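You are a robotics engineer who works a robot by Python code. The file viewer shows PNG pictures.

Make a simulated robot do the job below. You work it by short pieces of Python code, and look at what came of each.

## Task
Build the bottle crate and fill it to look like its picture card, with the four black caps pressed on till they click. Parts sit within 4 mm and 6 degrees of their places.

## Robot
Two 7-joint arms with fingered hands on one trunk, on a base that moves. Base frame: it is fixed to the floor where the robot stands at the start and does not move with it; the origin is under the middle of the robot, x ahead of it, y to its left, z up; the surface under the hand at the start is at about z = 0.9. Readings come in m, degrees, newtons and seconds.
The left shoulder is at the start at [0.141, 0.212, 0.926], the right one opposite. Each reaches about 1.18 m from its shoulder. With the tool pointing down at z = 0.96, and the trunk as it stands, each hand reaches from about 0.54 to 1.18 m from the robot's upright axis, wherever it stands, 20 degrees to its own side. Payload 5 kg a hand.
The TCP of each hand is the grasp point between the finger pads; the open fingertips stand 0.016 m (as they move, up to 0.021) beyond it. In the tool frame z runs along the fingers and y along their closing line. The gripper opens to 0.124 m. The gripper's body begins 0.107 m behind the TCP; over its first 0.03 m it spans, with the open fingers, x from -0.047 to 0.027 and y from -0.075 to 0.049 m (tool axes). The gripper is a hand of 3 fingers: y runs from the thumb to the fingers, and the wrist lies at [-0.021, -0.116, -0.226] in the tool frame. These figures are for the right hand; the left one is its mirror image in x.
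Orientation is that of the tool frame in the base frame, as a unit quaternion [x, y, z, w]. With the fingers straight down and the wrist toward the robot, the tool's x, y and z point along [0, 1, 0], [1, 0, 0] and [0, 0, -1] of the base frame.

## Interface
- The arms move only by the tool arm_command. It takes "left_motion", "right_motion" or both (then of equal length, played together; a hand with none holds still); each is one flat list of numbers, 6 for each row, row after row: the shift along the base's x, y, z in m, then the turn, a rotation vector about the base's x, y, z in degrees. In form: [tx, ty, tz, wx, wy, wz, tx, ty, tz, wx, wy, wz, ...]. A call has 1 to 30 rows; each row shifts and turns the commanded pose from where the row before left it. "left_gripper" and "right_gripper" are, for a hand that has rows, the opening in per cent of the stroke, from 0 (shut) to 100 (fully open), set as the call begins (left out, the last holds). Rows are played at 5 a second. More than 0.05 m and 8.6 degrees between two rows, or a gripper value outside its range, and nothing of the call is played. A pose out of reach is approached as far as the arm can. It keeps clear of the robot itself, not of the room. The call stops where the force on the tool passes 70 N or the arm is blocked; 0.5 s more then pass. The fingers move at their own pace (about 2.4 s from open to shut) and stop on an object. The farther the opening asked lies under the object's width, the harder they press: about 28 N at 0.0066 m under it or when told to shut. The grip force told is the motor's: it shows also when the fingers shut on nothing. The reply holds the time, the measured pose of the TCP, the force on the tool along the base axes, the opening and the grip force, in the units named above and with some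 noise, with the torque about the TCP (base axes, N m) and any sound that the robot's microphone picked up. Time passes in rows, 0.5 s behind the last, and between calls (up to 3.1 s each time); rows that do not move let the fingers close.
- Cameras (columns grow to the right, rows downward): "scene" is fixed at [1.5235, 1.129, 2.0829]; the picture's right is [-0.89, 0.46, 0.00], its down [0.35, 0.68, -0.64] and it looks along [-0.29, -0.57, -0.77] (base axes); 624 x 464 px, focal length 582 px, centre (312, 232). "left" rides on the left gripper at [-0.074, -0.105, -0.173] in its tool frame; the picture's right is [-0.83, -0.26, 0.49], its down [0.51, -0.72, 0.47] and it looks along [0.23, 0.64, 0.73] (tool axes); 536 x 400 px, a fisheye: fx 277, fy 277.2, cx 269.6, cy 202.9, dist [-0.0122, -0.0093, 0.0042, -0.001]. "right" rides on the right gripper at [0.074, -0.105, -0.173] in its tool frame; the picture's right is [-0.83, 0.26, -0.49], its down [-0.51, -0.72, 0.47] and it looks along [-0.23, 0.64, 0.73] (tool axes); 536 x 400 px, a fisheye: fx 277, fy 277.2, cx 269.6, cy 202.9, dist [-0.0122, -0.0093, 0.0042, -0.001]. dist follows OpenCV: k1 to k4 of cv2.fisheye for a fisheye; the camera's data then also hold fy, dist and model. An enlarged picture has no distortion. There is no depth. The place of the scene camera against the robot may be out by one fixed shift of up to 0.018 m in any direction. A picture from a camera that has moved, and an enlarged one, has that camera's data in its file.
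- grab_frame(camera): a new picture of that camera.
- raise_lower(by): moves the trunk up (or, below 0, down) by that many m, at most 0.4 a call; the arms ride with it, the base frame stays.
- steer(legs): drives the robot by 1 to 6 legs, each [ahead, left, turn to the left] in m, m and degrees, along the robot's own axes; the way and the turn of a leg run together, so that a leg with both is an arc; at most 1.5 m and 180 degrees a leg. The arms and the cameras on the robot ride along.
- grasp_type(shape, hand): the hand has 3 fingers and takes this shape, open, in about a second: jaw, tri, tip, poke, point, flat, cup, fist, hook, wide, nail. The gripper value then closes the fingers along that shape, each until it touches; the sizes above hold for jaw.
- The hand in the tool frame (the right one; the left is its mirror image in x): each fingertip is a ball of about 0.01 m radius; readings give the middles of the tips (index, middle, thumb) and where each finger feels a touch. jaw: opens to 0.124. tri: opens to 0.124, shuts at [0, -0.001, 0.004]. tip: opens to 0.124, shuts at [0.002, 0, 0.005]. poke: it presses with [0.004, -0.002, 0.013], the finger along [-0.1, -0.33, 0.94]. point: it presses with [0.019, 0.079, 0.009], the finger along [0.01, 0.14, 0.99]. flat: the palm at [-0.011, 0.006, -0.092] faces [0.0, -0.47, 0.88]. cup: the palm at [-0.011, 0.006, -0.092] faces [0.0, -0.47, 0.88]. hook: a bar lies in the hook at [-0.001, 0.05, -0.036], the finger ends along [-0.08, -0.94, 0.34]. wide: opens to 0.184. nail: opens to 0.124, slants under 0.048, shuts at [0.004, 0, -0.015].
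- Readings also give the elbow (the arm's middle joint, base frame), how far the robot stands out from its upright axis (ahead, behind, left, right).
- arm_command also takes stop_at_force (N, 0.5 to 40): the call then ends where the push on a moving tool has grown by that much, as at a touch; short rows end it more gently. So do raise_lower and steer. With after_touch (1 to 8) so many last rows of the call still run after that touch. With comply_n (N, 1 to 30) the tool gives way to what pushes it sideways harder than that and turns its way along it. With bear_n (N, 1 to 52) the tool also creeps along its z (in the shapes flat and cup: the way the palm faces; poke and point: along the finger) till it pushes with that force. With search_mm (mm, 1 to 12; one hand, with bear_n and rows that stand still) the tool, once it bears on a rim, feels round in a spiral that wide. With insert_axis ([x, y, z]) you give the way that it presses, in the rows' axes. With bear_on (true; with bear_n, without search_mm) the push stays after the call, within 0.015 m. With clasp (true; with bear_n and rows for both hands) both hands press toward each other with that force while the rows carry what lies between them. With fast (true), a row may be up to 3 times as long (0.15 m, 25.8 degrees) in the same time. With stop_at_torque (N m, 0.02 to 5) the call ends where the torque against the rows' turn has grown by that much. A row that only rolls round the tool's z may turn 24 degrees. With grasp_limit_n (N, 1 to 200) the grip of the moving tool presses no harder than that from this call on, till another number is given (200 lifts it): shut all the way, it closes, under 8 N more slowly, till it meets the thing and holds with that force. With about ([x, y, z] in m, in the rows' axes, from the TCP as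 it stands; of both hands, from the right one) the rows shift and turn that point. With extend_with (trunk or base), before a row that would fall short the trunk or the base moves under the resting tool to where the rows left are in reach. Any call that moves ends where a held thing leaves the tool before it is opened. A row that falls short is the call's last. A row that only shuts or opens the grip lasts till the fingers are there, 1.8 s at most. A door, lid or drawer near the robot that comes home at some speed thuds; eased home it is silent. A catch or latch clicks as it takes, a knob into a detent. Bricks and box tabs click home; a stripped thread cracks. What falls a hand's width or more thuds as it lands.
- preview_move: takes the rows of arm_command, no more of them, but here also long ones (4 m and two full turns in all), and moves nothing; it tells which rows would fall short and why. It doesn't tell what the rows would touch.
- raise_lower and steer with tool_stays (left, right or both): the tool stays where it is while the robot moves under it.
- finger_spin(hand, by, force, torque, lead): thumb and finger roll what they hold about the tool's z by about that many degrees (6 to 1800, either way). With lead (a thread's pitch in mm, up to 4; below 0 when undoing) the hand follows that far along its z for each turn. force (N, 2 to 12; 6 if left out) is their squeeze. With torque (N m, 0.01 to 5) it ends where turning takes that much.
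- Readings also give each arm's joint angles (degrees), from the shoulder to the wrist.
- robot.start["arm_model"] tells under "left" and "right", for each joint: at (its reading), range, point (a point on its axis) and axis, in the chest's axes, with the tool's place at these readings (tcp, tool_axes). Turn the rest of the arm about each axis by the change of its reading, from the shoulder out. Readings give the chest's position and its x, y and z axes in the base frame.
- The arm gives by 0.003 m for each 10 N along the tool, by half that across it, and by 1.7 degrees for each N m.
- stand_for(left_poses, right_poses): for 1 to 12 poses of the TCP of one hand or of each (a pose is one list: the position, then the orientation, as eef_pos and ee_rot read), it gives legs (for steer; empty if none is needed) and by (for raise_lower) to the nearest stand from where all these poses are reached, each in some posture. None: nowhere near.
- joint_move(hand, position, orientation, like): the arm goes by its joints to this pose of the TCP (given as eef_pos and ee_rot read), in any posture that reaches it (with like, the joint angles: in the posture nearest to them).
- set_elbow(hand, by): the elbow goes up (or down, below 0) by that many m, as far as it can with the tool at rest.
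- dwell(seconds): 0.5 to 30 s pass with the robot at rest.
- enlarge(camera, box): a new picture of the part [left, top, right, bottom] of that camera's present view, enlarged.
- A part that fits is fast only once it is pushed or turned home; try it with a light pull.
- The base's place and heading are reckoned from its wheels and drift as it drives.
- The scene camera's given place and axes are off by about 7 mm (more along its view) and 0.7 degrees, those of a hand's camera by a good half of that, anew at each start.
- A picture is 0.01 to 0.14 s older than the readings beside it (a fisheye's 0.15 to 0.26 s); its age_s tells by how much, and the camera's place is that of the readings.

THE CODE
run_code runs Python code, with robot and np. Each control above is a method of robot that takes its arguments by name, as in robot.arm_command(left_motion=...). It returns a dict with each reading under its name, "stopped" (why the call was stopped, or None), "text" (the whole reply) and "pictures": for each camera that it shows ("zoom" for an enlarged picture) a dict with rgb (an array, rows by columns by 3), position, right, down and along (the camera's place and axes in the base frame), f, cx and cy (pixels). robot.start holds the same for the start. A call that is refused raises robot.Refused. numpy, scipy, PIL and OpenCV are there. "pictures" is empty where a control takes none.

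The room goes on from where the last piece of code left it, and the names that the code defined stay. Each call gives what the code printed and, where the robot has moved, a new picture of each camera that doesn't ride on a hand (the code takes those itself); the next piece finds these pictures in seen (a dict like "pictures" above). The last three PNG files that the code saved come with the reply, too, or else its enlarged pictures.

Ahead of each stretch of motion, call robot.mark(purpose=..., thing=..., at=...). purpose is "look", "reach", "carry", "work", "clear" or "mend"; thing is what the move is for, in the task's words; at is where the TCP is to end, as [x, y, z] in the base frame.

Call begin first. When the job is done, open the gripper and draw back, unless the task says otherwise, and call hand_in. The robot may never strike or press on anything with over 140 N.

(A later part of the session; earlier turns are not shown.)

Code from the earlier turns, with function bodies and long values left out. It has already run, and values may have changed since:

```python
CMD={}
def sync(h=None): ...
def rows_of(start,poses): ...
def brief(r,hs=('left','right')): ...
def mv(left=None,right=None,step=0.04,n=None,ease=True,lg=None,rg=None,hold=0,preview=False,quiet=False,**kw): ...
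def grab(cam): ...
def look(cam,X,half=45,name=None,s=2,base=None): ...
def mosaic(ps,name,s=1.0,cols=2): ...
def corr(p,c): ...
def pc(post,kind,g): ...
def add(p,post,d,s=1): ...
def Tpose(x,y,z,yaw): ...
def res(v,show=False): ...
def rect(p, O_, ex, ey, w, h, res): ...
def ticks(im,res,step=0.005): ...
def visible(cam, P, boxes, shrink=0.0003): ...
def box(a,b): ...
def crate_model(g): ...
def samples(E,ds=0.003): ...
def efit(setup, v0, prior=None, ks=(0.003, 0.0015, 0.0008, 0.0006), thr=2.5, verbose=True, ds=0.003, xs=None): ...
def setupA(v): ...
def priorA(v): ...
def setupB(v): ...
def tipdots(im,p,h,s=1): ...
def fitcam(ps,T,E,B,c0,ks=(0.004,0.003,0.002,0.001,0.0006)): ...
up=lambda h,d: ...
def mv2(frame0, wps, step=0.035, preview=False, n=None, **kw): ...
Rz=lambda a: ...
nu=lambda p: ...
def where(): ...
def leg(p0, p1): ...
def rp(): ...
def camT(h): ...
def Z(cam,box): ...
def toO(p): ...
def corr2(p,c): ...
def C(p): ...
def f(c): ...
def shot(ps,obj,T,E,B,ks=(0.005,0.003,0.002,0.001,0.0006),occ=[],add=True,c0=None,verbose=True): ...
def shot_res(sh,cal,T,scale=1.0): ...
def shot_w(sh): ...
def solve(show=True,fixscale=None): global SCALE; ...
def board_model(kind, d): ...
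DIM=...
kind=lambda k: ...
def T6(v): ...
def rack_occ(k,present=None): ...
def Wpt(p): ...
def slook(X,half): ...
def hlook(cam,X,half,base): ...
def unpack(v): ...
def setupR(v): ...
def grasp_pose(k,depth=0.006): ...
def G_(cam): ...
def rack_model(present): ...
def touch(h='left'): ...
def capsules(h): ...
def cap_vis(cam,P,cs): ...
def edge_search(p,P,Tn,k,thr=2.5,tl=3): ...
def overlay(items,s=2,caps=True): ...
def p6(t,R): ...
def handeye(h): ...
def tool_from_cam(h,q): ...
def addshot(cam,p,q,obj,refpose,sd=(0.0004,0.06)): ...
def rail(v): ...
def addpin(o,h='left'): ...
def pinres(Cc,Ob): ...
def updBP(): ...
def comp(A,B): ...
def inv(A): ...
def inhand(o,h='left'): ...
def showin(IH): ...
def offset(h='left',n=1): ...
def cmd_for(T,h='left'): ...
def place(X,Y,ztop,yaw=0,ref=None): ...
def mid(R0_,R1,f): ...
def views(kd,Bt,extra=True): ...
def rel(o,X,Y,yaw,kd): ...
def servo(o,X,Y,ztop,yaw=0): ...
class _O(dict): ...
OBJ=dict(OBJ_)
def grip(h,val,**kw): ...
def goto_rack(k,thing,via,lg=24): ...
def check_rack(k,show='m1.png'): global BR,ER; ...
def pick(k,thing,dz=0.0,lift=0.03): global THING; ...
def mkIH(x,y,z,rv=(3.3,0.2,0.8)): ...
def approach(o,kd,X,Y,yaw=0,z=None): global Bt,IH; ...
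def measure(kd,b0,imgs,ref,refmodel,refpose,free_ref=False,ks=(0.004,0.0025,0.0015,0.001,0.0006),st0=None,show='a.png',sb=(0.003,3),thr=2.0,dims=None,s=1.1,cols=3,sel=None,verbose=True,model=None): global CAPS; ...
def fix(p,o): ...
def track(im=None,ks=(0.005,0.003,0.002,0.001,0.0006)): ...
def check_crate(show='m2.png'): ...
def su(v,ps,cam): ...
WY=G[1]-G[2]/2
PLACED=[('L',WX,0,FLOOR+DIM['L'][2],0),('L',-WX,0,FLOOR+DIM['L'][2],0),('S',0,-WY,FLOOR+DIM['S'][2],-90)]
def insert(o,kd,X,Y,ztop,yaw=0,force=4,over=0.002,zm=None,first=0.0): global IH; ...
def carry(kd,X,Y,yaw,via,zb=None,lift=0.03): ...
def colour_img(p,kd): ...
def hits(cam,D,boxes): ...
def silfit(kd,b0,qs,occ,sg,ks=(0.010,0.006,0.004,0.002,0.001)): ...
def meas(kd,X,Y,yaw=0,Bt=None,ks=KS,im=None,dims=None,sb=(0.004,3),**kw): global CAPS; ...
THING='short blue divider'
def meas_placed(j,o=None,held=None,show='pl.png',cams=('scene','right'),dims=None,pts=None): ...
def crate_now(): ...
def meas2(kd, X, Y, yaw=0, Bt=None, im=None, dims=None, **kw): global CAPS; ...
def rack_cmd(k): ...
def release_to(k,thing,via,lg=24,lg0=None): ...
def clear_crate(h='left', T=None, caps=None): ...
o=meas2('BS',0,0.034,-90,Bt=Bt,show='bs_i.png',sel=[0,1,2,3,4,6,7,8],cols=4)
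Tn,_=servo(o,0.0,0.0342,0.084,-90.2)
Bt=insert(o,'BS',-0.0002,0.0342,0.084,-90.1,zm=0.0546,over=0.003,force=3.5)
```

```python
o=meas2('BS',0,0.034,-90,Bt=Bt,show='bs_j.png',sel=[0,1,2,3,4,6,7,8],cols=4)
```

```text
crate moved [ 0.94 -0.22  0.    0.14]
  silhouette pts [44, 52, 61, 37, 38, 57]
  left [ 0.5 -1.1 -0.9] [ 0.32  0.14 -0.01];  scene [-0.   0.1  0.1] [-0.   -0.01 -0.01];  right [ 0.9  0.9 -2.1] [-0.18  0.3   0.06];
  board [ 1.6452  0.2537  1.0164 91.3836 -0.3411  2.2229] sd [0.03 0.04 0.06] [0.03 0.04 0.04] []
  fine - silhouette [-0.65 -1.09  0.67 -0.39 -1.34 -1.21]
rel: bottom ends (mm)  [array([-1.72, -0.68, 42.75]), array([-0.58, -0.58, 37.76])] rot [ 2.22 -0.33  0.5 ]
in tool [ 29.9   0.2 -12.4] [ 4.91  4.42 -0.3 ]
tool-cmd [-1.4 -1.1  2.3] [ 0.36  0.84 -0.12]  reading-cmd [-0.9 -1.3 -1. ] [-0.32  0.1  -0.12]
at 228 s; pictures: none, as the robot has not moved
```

View /workdir/runs/start0/bs_j.png

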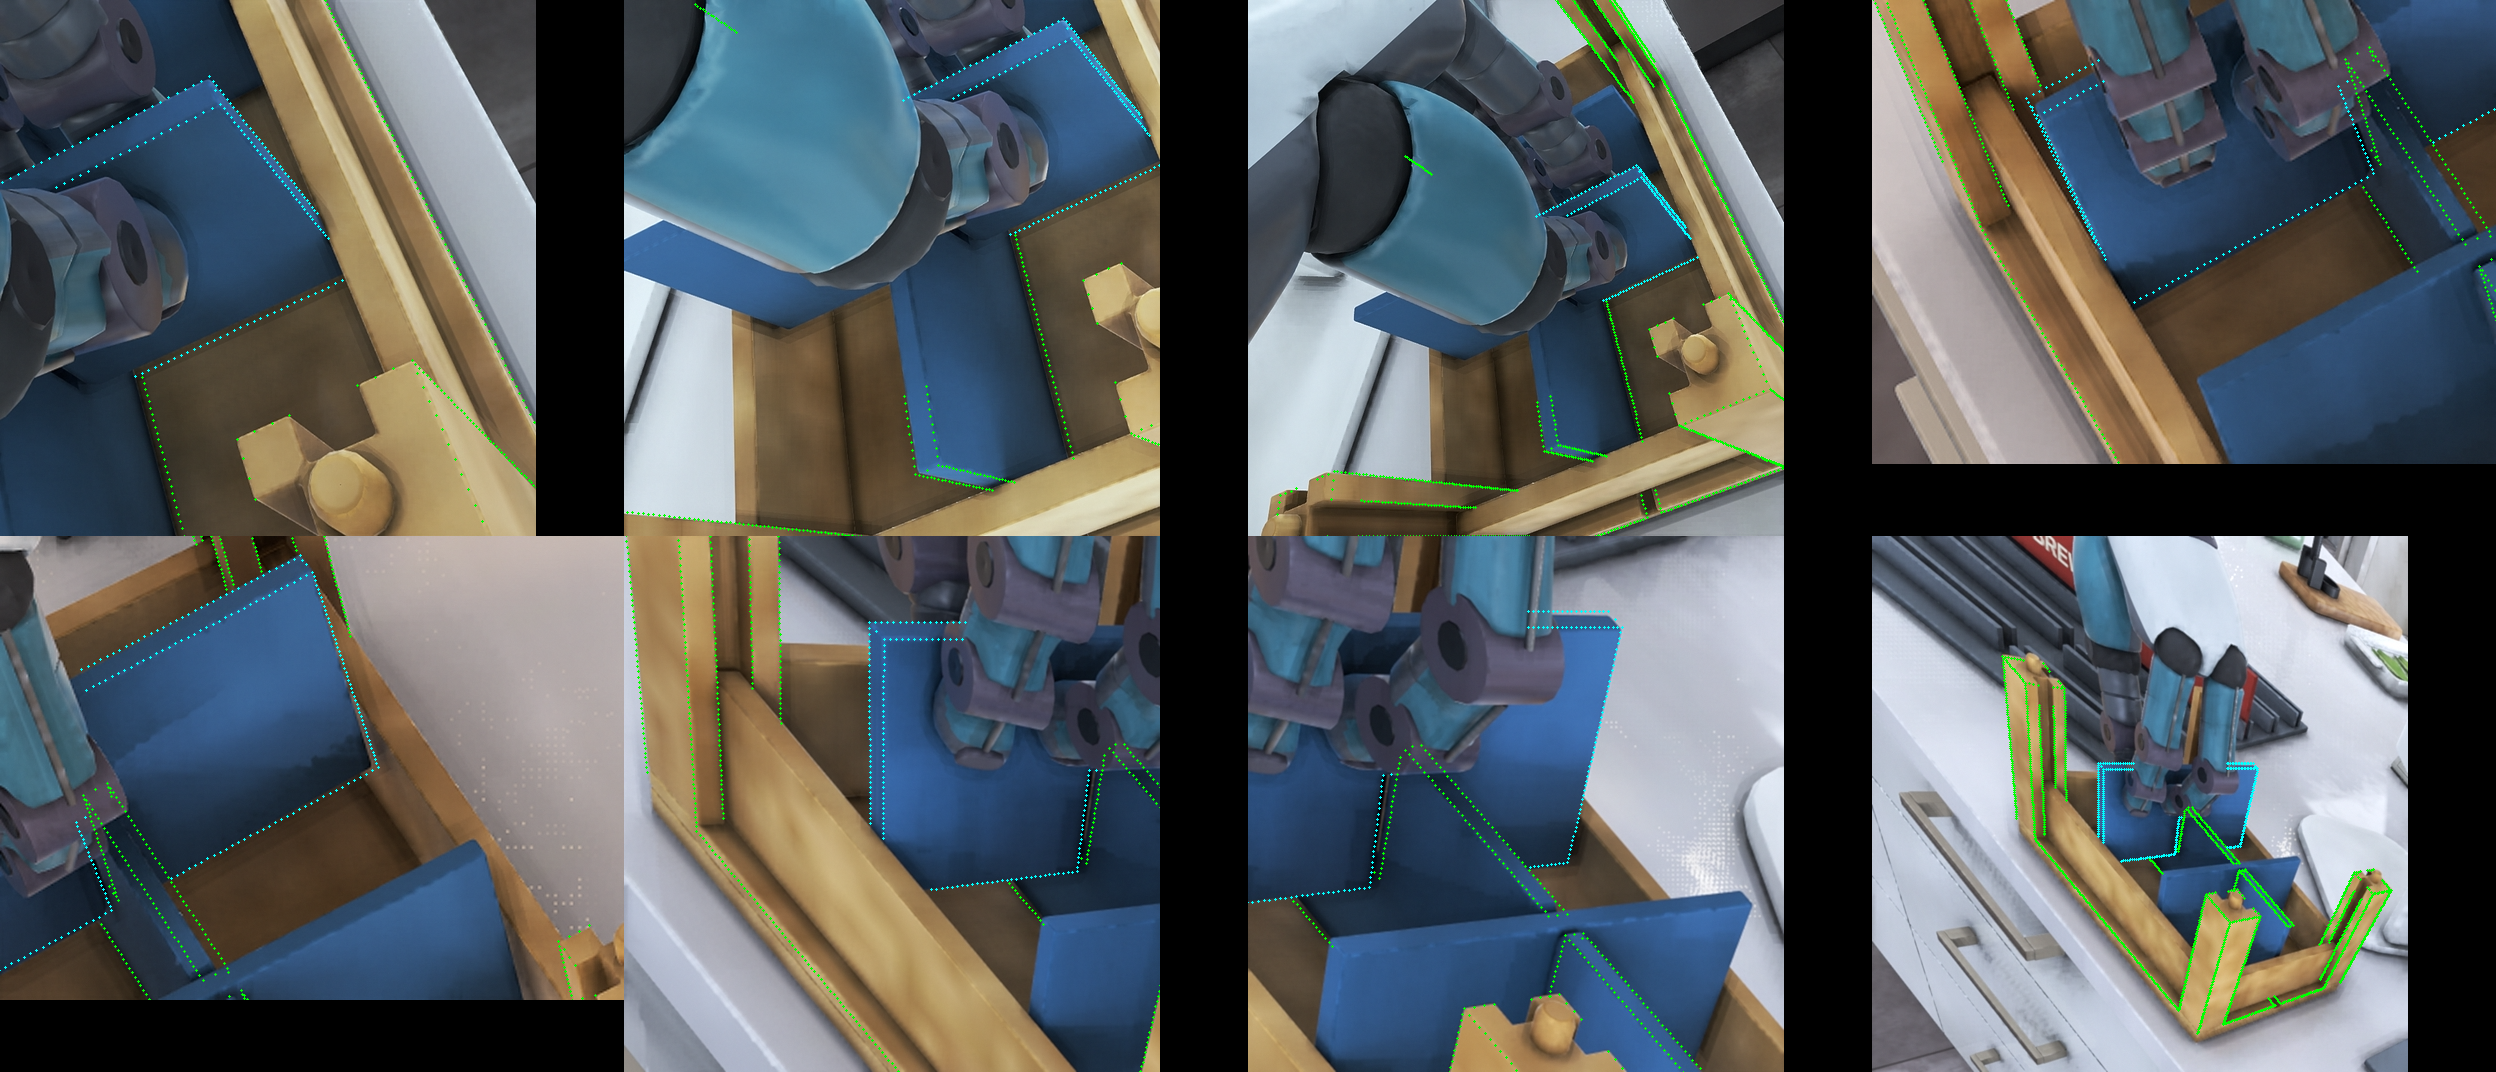

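```python
OBJ['crate1']=o['ref']
robot.mark(purpose='clear',thing=THING,at=list(map(float,CMD['left'][0])))
r=grip('left',12)
```

```text
t=229.3 stopped=None
 left p=[1.6757, 0.2546, 1.0022] F=[0.3, 0.6, -0.6] T=[0.0, 0.03, -0.01] w=0.0167 g=0.0 q=[96.9, 42.4, -78.6, 110.3, 99.7, -57.6, -27.2] elb=[1.8563, -0.2665, 1.1899]
  * left_mean force: [-0.11, 0.36, 0.04]
  * right_mean force: [-0.03, 0.09, -0.06]
  * left joints allow a turn about the tool's z of: [160.0, -170.0]
at 229 s; pictures: scene
```

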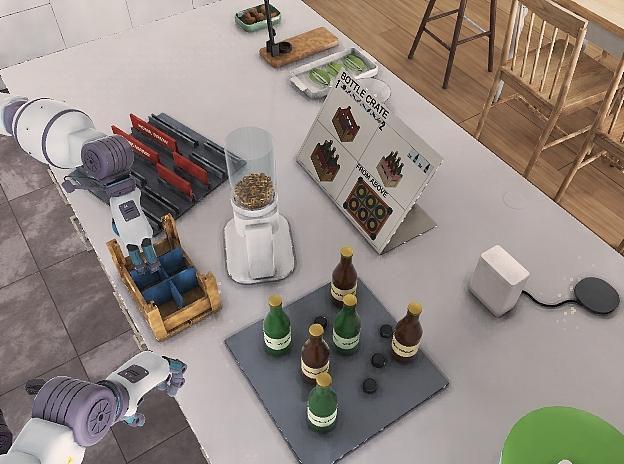

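```python
Bt=place(0,0.034,0.084,-90); im=views('BS',Bt); mosaic([im[i] for i in (0,1,2,3,4,6,7,8)],'bs_k.png',1,4)
```

```text
at 229 s; pictures: none, as the robot has not moved
```

View /workdir/runs/start0/bs_k.png

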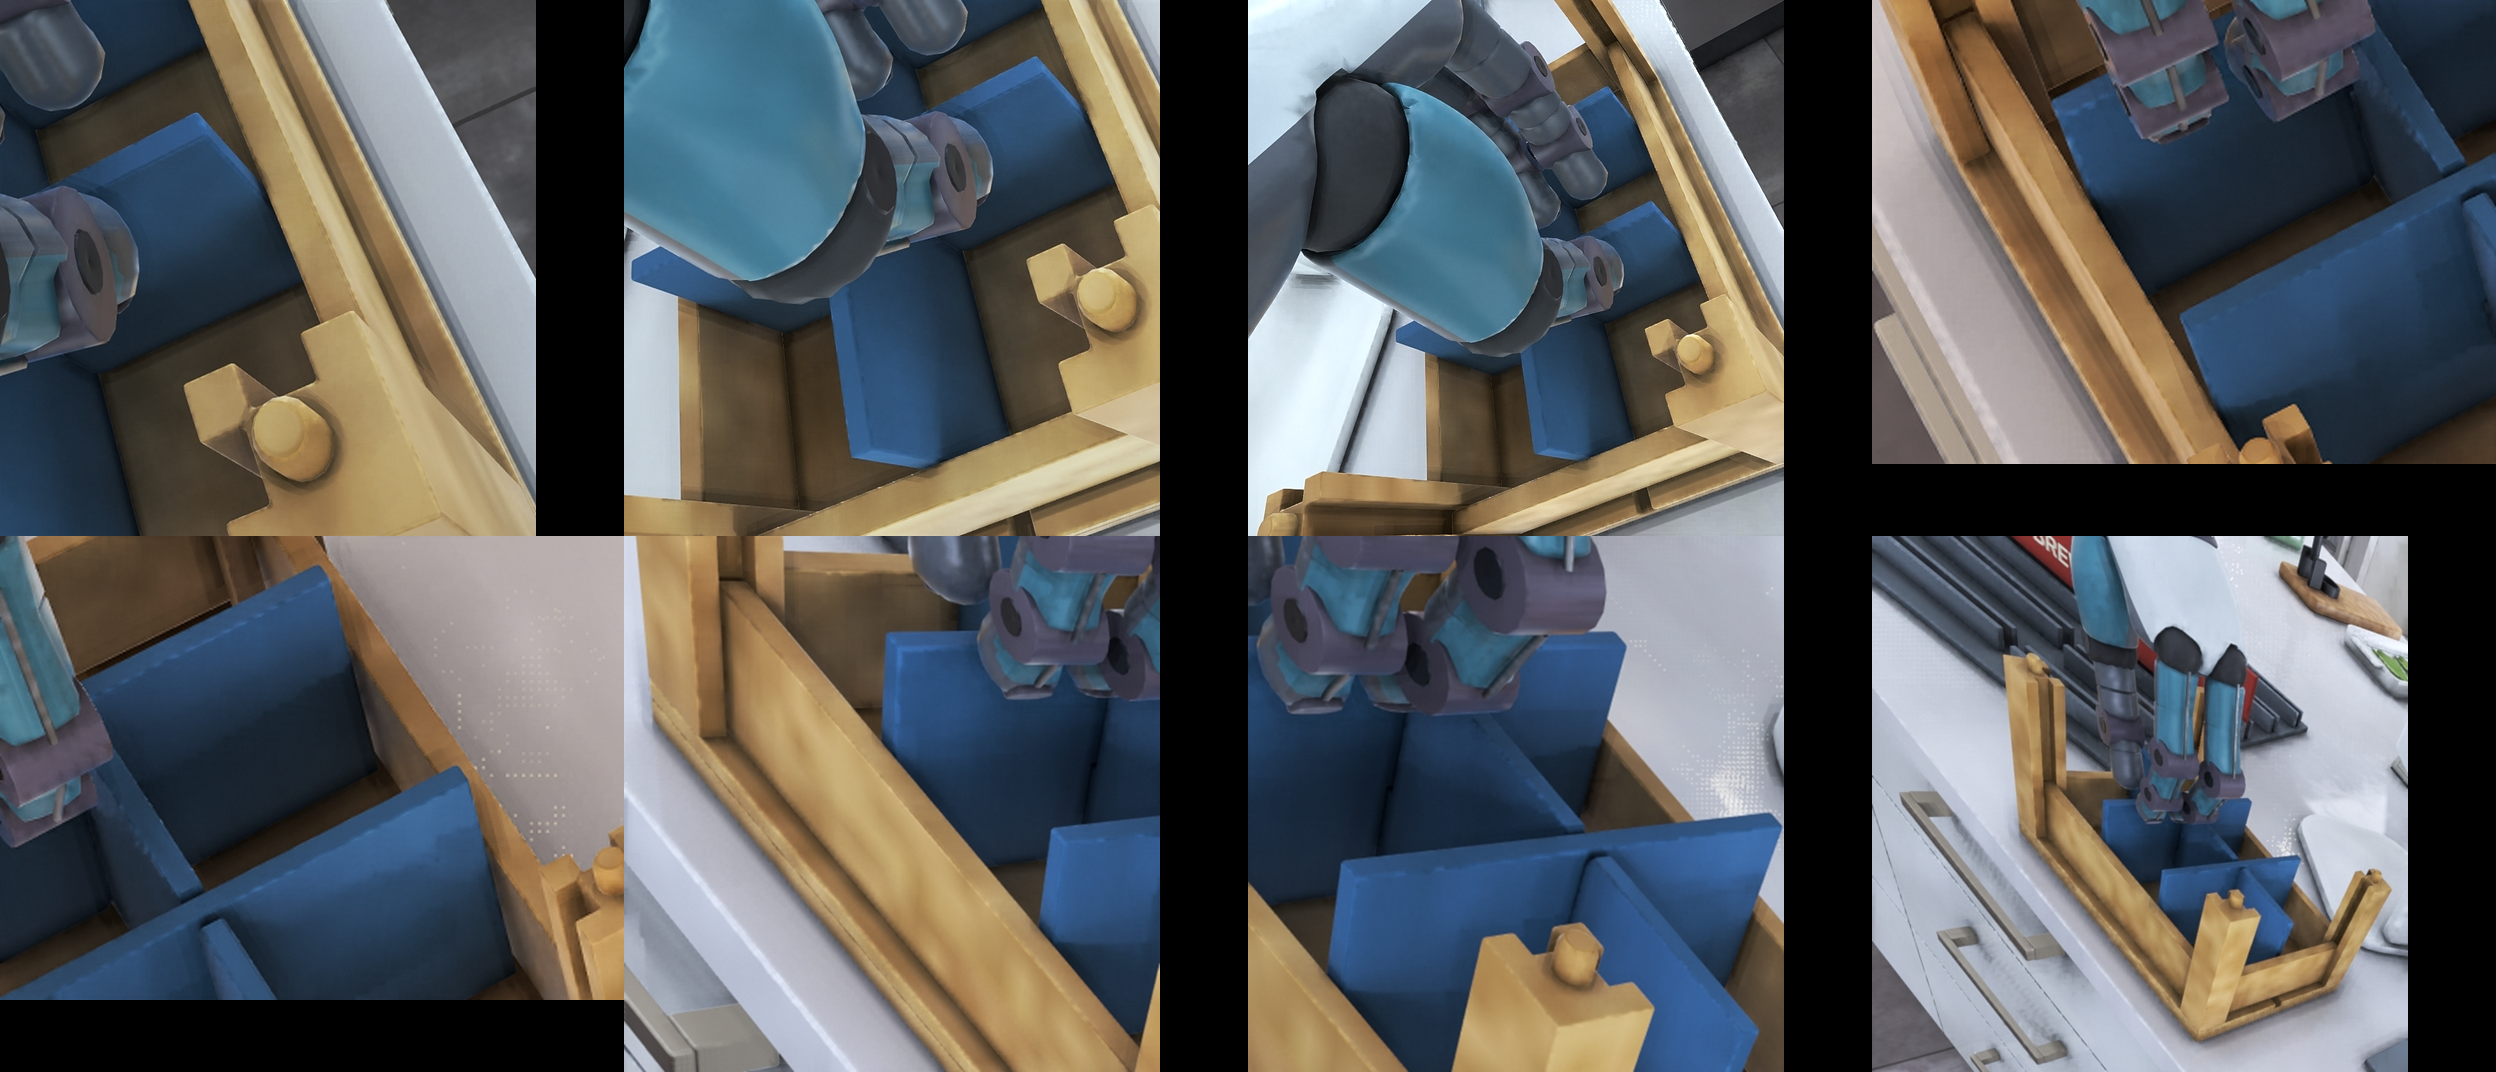

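```python
PLACED.append(('BS',0.0,0.0342,0.084,-90))
P0,R0_=CMD['left']; gR=rack_cmd('RS2')[1]
r=goto_rack('RS2','short red board',[(np.array(p),mid(R0_,gR,f)) for p,f in [(P0+[0,0,0.04],0),(P0+[0,-0.01,0.075],0.03),((1.62,0.12,1.085),0.45),((1.48,0.02,1.07),0.95)]],lg=18)
import os; print(sorted(os.listdir('.'),key=os.path.getmtime))
```

```text
t=234.2 stopped=None
 left p=[1.4226, -0.0164, 0.978] F=[0.1, -0.4, -0.5] T=[-0.07, 0.0, 0.01] w=0.0216 g=0.0 q=[101.9, 46.2, -84.4, 92.5, 48.4, -73.2, 69.7] elb=[1.8715, -0.2918, 1.2238]
  * left joints allow a turn about the tool's z of: [170.0, -130.0]
t=235.3 stopped=None
 left p=[1.4229, -0.0142, 0.9629] F=[0.3, -0.2, -0.2] T=[0.0, -0.02, -0.01] w=0.0216 g=0.1 q=[100.8, 46.0, -84.5, 92.3, 47.3, -72.4, 70.3] elb=[1.8715, -0.2866, 1.2137]
  * left joints allow a turn about the tool's z of: [170.0, -130.0]
['now.json', 'printed.txt', 'c.png', 'b.png', 'a.png', 'm1.png', 'm2.png', 'm1b.png', 'm3.png', 'm4.png', 'm5.png', 'm6.png', 'bl_a.png', 'bl_b.png', 'bl_c.png', 'bl_d.png', 'bl_e.png', 'bl_f.png', 'r_bs2.png', 'c_bl.png', 'bs_a.png', 'pl_a.png', 'bs_b.png', 'bs_c.png', 'bs_d.png', 'bs_d2.png', 'r_bs1.png', 'c_bs2.png', 'both1.png', 'bs_e.png', 'bs_f.png', 'pl_b.png', '.shown', 'bs_g.png', 'bs_h.png', 'bs_i.png', 'bs_j.png', 'pics', 'bs_k.png', '.new', '.mark', '.link']
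at 235 s; pictures: scene
```

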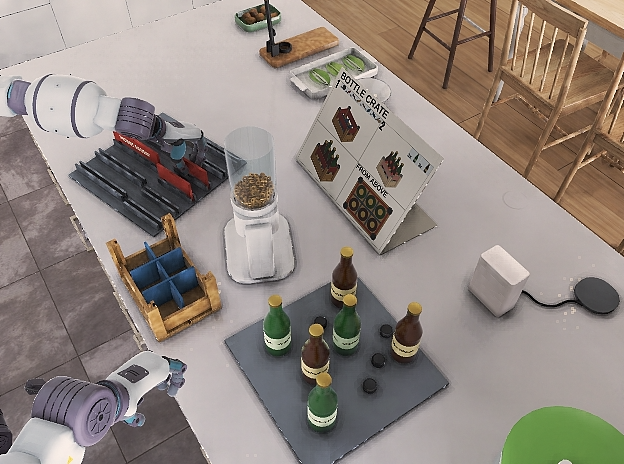

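```python
oo=check_rack('RS2',show='r_rs2.png'); EXTRA=[]; check_crate(show='c_bs3.png')
for j in (4,5,6):
    ob=meas_placed(j,show=None)
    l=comp(inv(Tpose(*ob['ref'])),T6(ob['b'])); print(PLACED[j][0],l[0])
    E,B=board_model(PLACED[j][0],DIM[PLACED[j][0]]); 
    PLACED[j]=(PLACED[j][0],l[0][0],l[0][1],l[0][2],float(l[1].as_euler('ZYX',degrees=True)[0]))
print(PLACED[4:])
```

```text
left [-2.4 -3.  -1.6] [ 0.17 -0.43  0.2 ];  scene [-0.1 -0.3 -0. ] [-0.01 -0.01 -0.  ];
in tool [  1.6  -2.1 -12.1] [-0.69  0.16  0.42]
tool-cmd [-1.4 -1.9 -0.1] [ 0.37 -0.6   0.12]
  crate [  1.6412   0.2892   0.9025 180.8856] moved [ 0.04  0.07  0.   -0.  ]
  scene [-0.1 -0.1  0. ] [ 0.01 -0.01  0.  ];  right [-0.2  0.7  0.7] [-0.06 -0.04  0.03];
  board [   1.6402    0.2876    0.9861 -179.1947    1.1343   -0.0527] sd [0.02 0.06 0.07] [0.01 0.09 0.03] []
rel: bottom ends (mm)  [array([-1.07,  1.94,  4.03]), array([-0.18,  1.94,  4.21])] rot [-0.06  1.13  0.26]
BL [0.001  0.0016 0.0836]
  scene [-0.2 -0.3 -0.3] [ 0.   -0.01  0.01];  right [-0.1  1.   0.7] [-0.07 -0.    0.07];
  board [ 1.6405  0.3211  0.9861 91.3841 -0.8685 -0.1638] sd [0.03 0.07 0.09] [0.03 0.14 0.04] []
rel: bottom ends (mm)  [array([-1.49, -0.33,  9.72]), array([-0.38, -0.33, 10.09])] rot [-0.16 -0.87  0.5 ]
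BS [ 0.0002 -0.0318  0.0836]
  scene [-0.2 -0.3 -0.4] [ 0.   -0.01  0.  ];  right [0.1 0.5 0.6] [-0.02  0.03  0.03];
  board [ 1.6415  0.2534  0.9861 91.5286  0.8643 -0.1003] sd [0.04 0.08 0.09] [0.04 0.13 0.04] []
rel: bottom ends (mm)  [array([-3.51,  0.13,  9.86]), array([-2.06,  0.14, 10.09])] rot [-0.11  0.86  0.64]
BS [0.0003 0.0359 0.0837]
[('BL', np.float64(0.0009973291784597382), np.float64(0.0016264974935247256), np.float64(0.08360406838215562), -0.08032143249611773), ('BS', np.float64(0.00017245396752274544), np.float64(-0.03184699731809415), np.float64(0.0836000566232068), -89.50149560425162), ('BS', np.float64(0.00027829334964235564), np.float64(0.03587392755235419), np.float64(0.08366772770036168), -89.35707295673315)]
at 235 s; pictures: c_bs3.png
```

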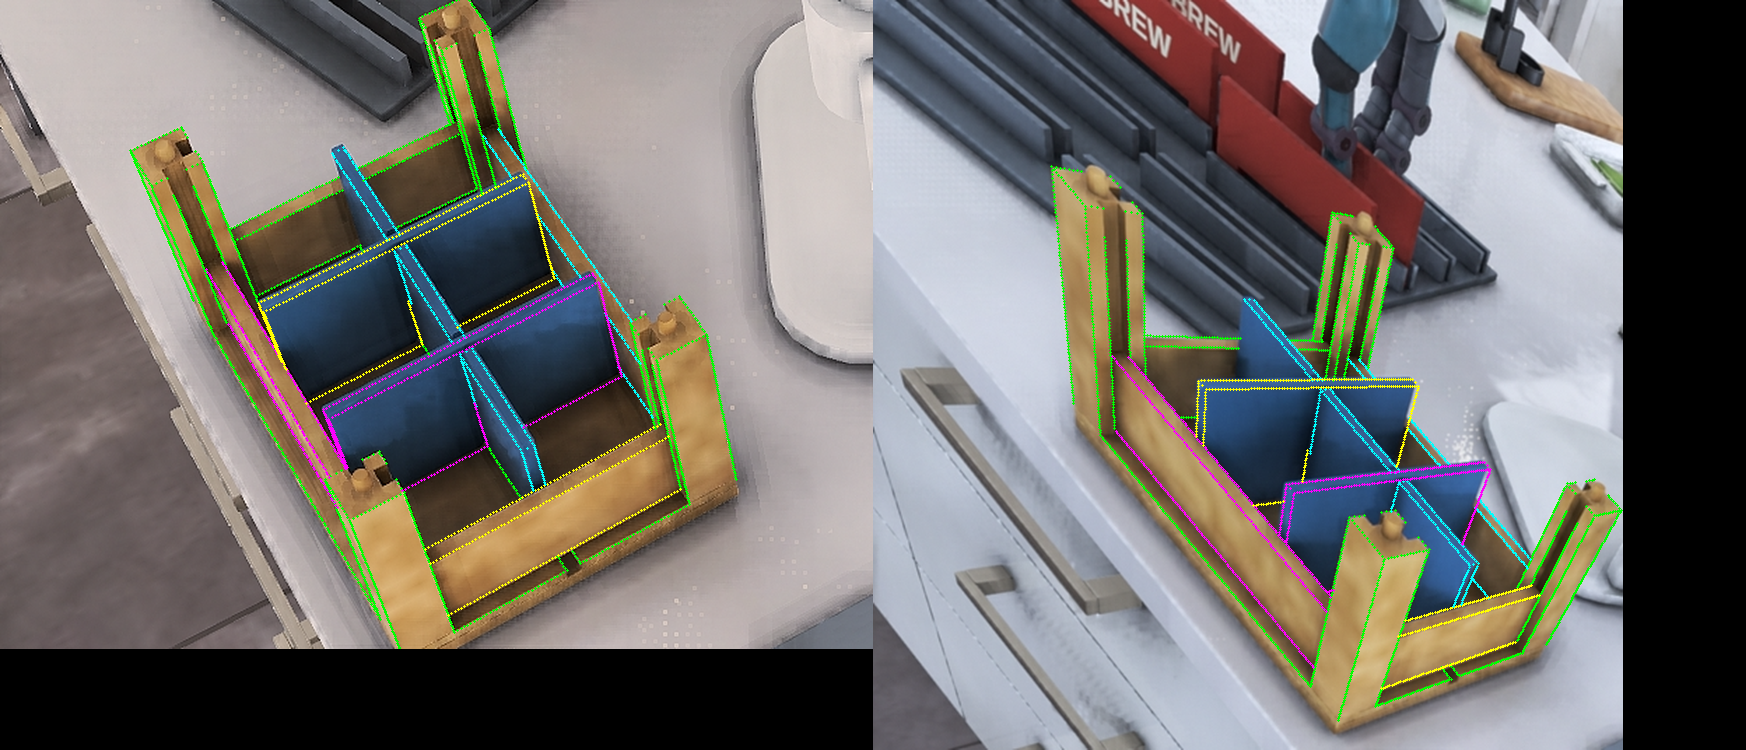

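View /workdir/runs/start0/r_rs2.png

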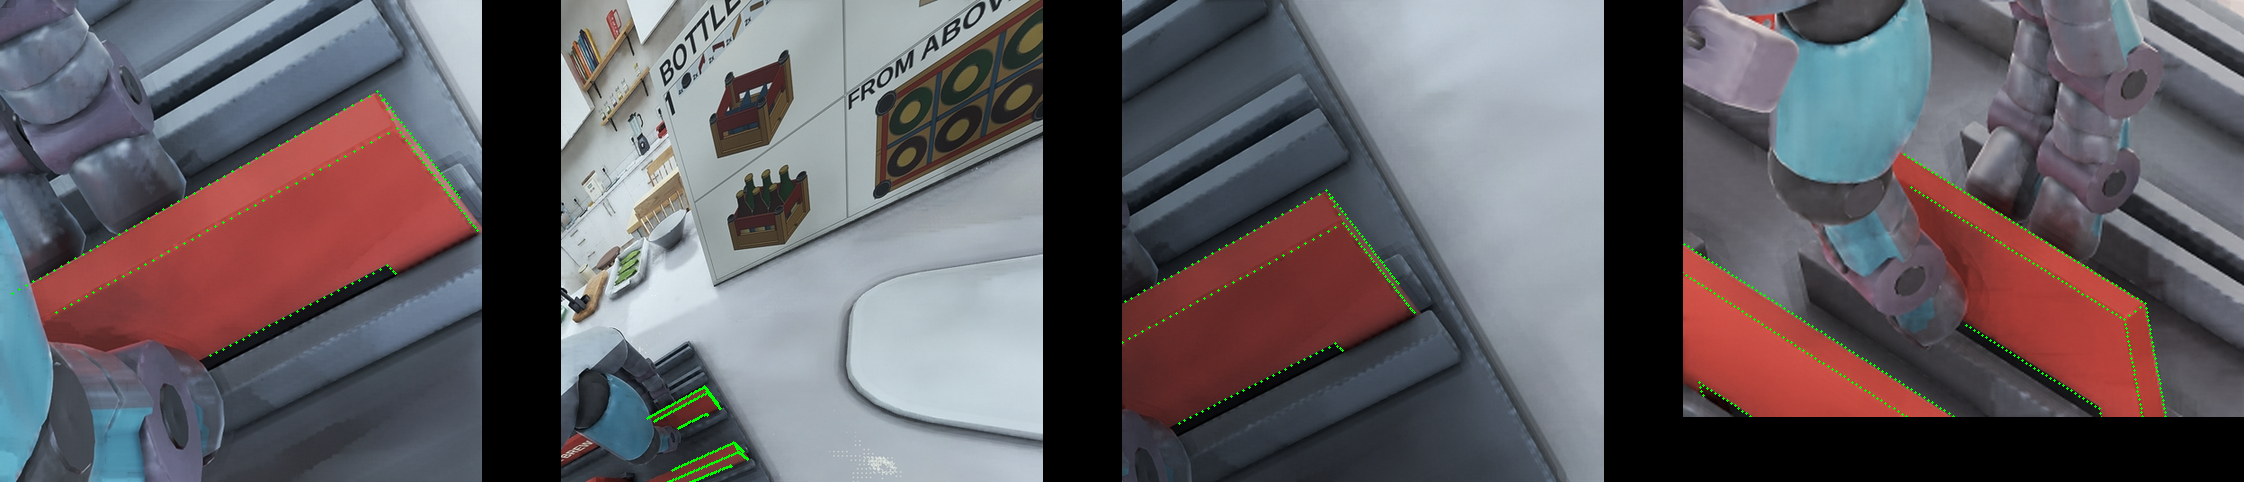

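```python
ims=[Z('left',[340,50,410,140]),Z('left',[350,120,420,190]),Z('left',[430,50,536,156]),Z('left',[320,0,430,110])]
mosaic(ims,'card2.png',1.5,2)
print(os.listdir('pics')[:10],len(os.listdir('pics')))
```

```text
['669_zoom.json', '011_zoom.png', '645_scene.json', '106_zoom.png', '001_scene.png', '408_zoom.png', '122_zoom.png', '366_zoom.png', '624_zoom.json', '458_zoom.json'] 1372
at 235 s; pictures: card2.png
```

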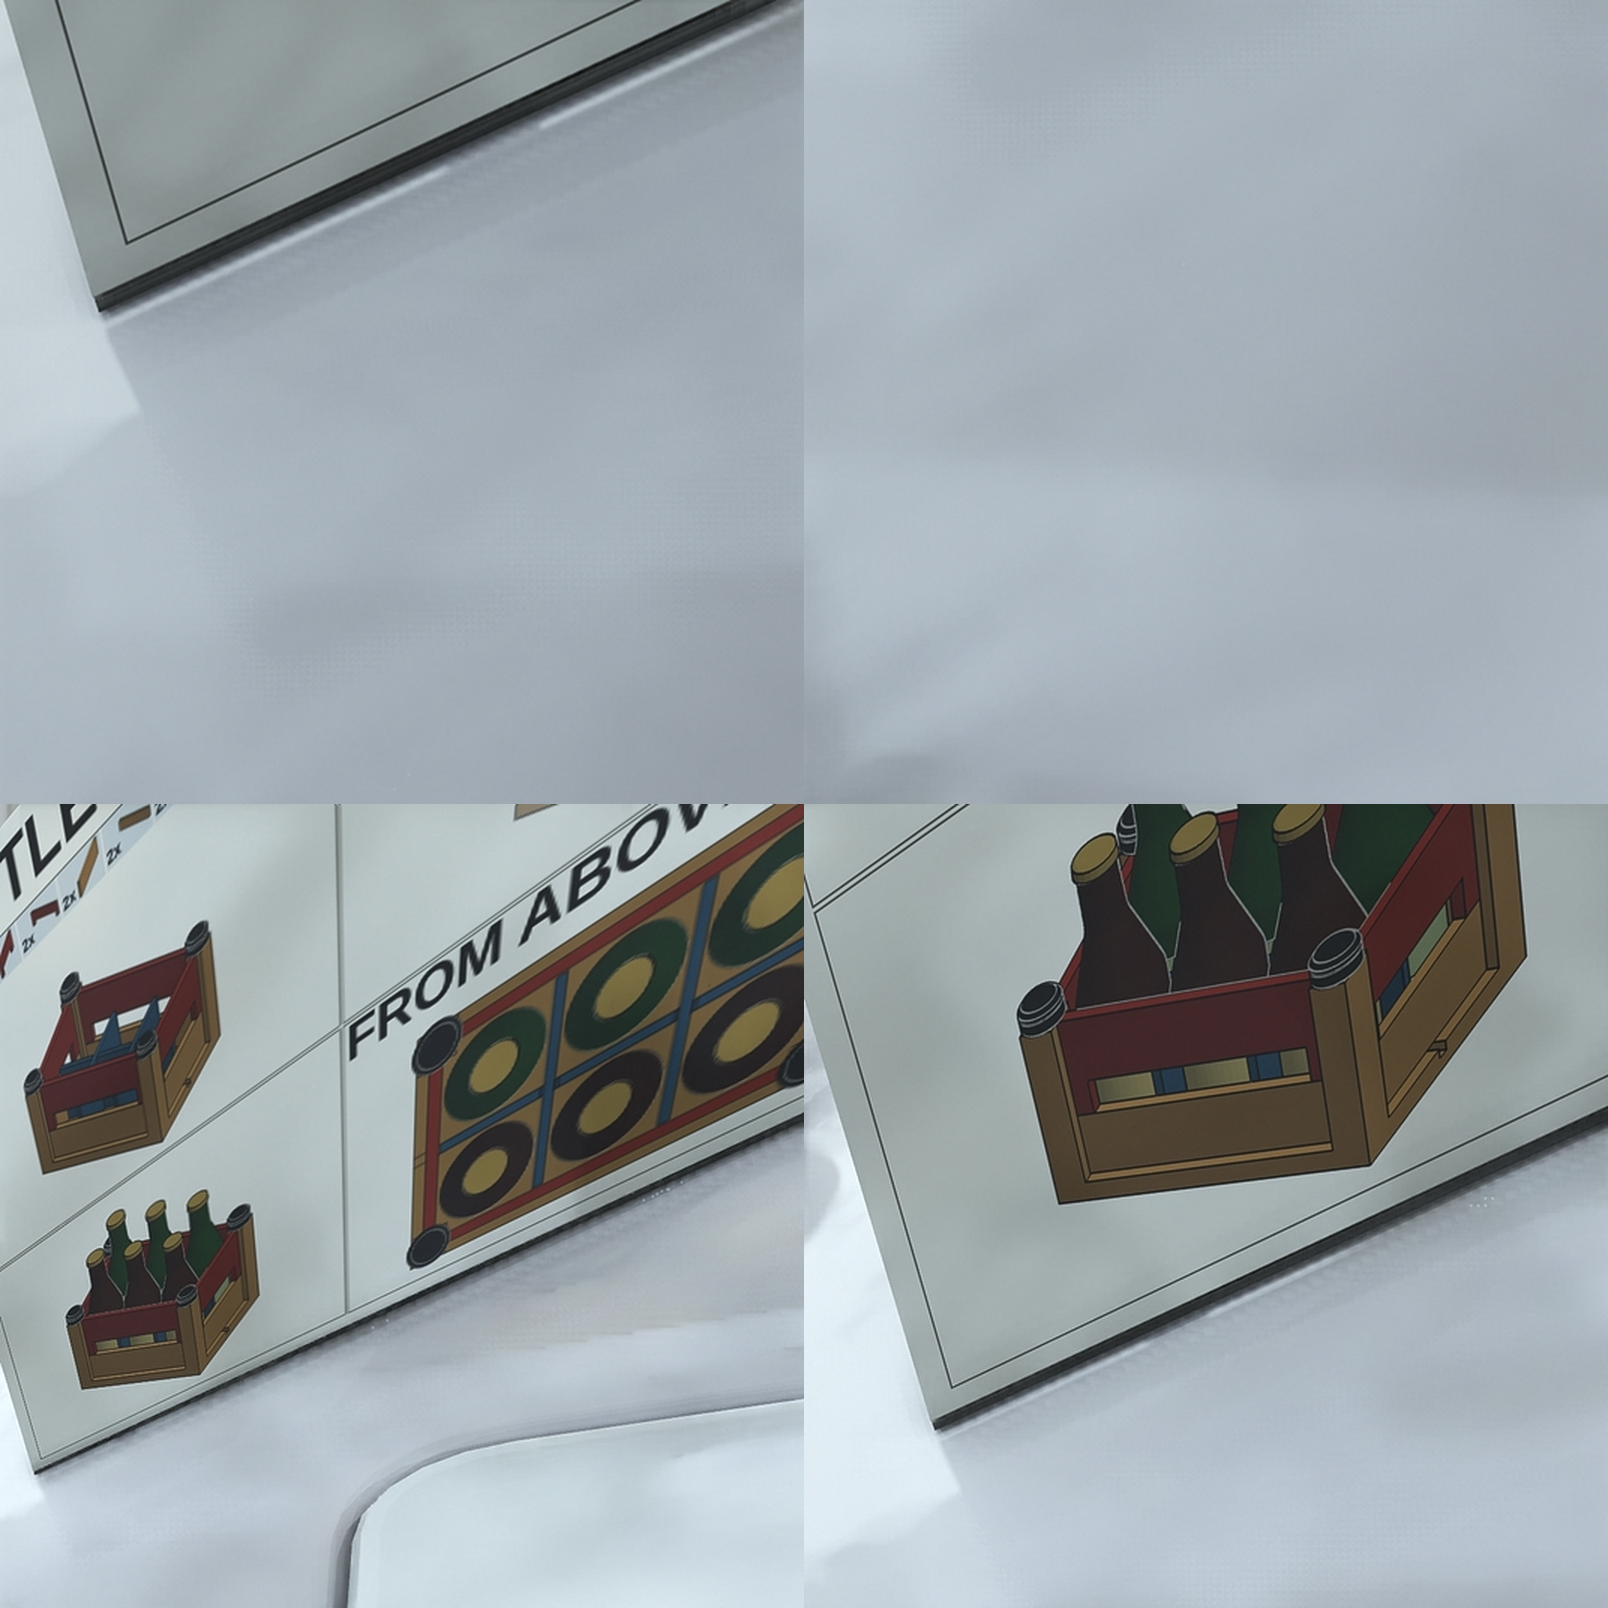

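View /workdir/runs/start0/card2.png

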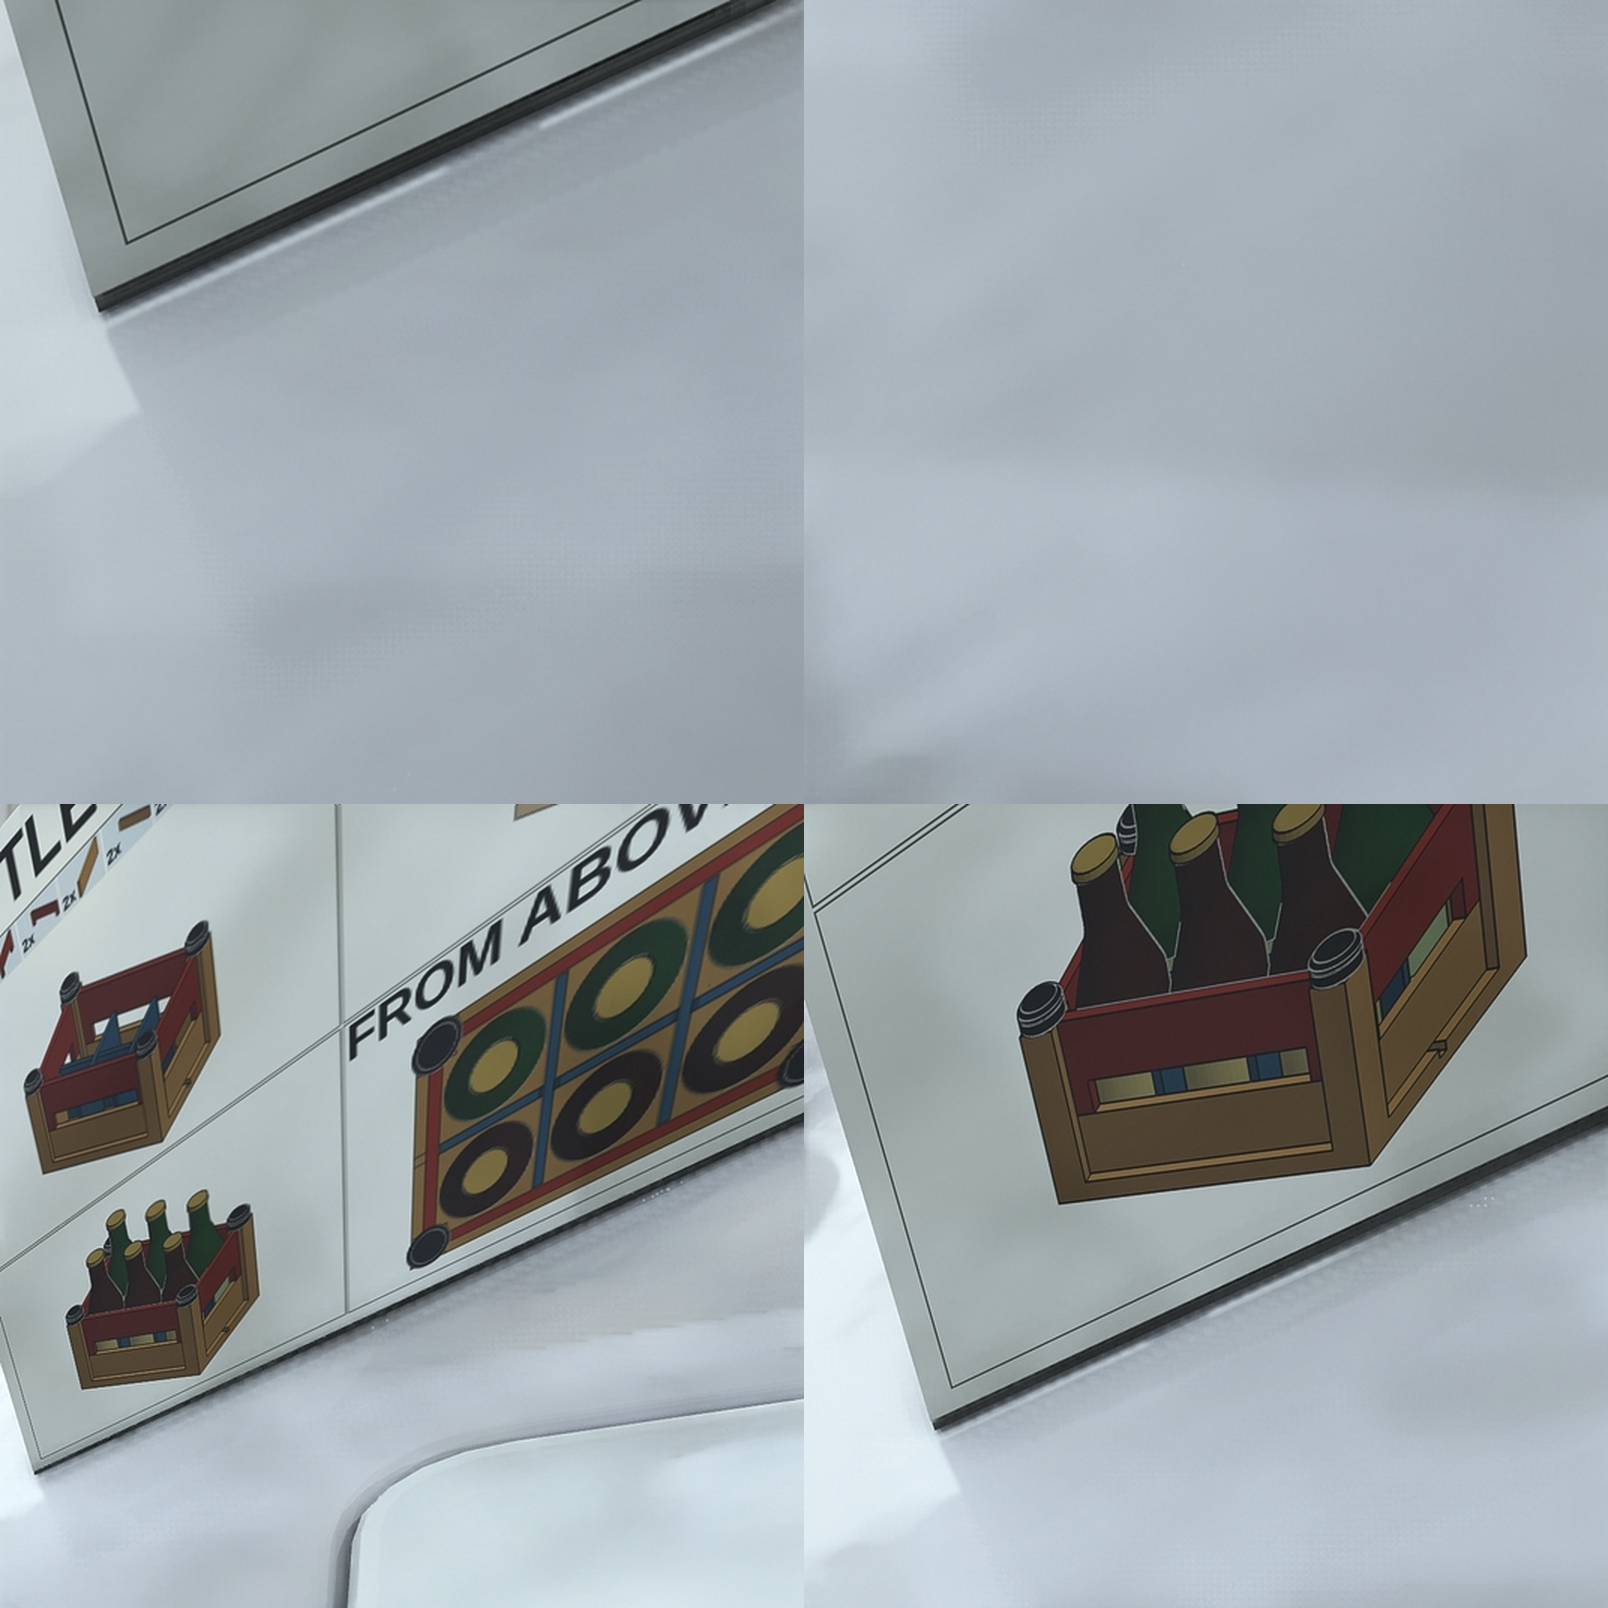

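```python
r=pick('RS2','short red board')
IH=mkIH(0.002,-0.001,-0.012,(3.3,0.3,0))
DIM['RS'][2]=0.067; DIM['RL'][2]=0.067
r=carry('RS',0,WY,-90,lambda P0,Pt:[(P0+[0.005,0,0.085],0.0),((1.53,0.06,1.11),0.6)])
```

```text
t=236.6 stopped=None
 left p=[1.4226, -0.0147, 0.963] F=[-0.3, -0.4, 0.8] T=[-0.02, 0.01, -0.01] w=0.0027 g=26.4 q=[100.8, 46.0, -84.5, 92.2, 47.3, -72.3, 70.2] elb=[1.8715, -0.2866, 1.2137]
  * left_mean force: [0.04, 0.15, 0.24]
  * left_touch: [[-0.0093, 0.0036, 0.0062], [0.0148, 0.0043, 0.0056], [-0.0006, -0.0042, 0.003]]
  * right_mean force: [0.0, -0.01, -0.19]
  * left joints allow a turn about the tool's z of: [170.0, -130.0]
t=238.2 stopped=None
 left p=[1.424, -0.0156, 0.9932] F=[-0.2, 0.1, 0.0] T=[-0.03, 0.03, -0.01] w=0.0032 g=26.0 q=[102.2, 46.4, -83.1, 93.1, 48.7, -74.5, 69.1] elb=[1.8728, -0.2932, 1.2293]
  * left_touch: [[-0.0078, 0.0049, 0.004], [0.0155, 0.0041, 0.0054], [0.0004, -0.0035, 0.0035]]
  * left joints allow a turn about the tool's z of: [170.0, -130.0]
t=242.8 stopped=None
 left p=[1.6433, 0.1858, 1.0907] F=[-0.7, 1.0, -0.5] T=[0.02, -0.02, 0.0] w=0.0019 g=26.2 q=[102.1, 47.1, -73.7, 108.2, 106.5, -65.6, -32.5] elb=[1.8782, -0.2968, 1.2344]
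  * left_touch: [[-0.008, 0.0046, 0.0038], [0.0154, 0.0031, 0.005], [0.0, -0.0037, 0.0036]]
  * left joints allow a turn about the tool's z of: [150.0, -180.0]
at 243 s; pictures: scene
```

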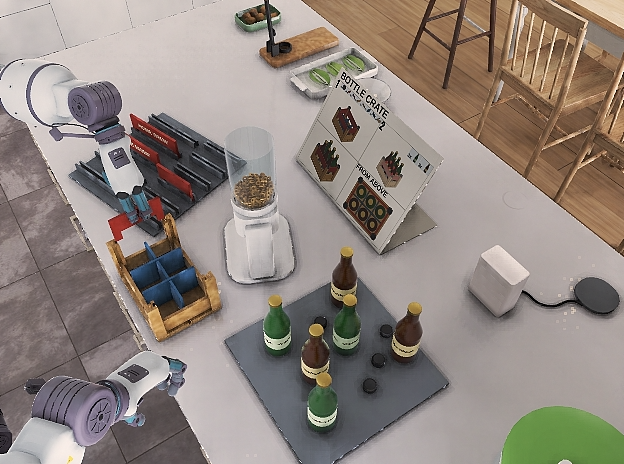

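```python
o=meas2('RS',0,WY,-90,show='rs_a.png',sel=[0,1,2,3,4,6,7,8],cols=4,dims=[2])
```

```text
crate moved [-0.07 -0.15  0.    0.  ]
  silhouette pts [57, 50, 78, 36, 20, 61]
  left [-0.8  1.6  1.4] [-0.31 -0.15 -0.  ];  scene [0.  0.1 0.3] [0. 0. 0.];  right [ 0.5 -0.1 -0.3] [ 0.02  0.07 -0.02];
  board [ 1.6407  0.1872  1.1034 94.5277 -0.8422 -0.7185] sd [0.03 0.07 0.06] [0.03 0.05 0.02] [0.0679]
  fine - silhouette [ 0.59  1.39  0.33 -0.46  1.71  0.77]
rel: bottom ends (mm)  [array([ -1.22,   1.04, 133.19]), array([  6.7 ,   1.3 , 134.76])] rot [-0.69 -0.86  3.63]
in tool [  2.2  -0.2 -12.3] [ 1.72 -0.44 -3.35]
tool-cmd [-0.9  0.1  0.9] [-0.61 -0.09  0.2 ]  reading-cmd [-0.5 -2.1  0.4] [ 0.   -0.04 -0.06]
at 243 s; pictures: none, as the robot has not moved
```

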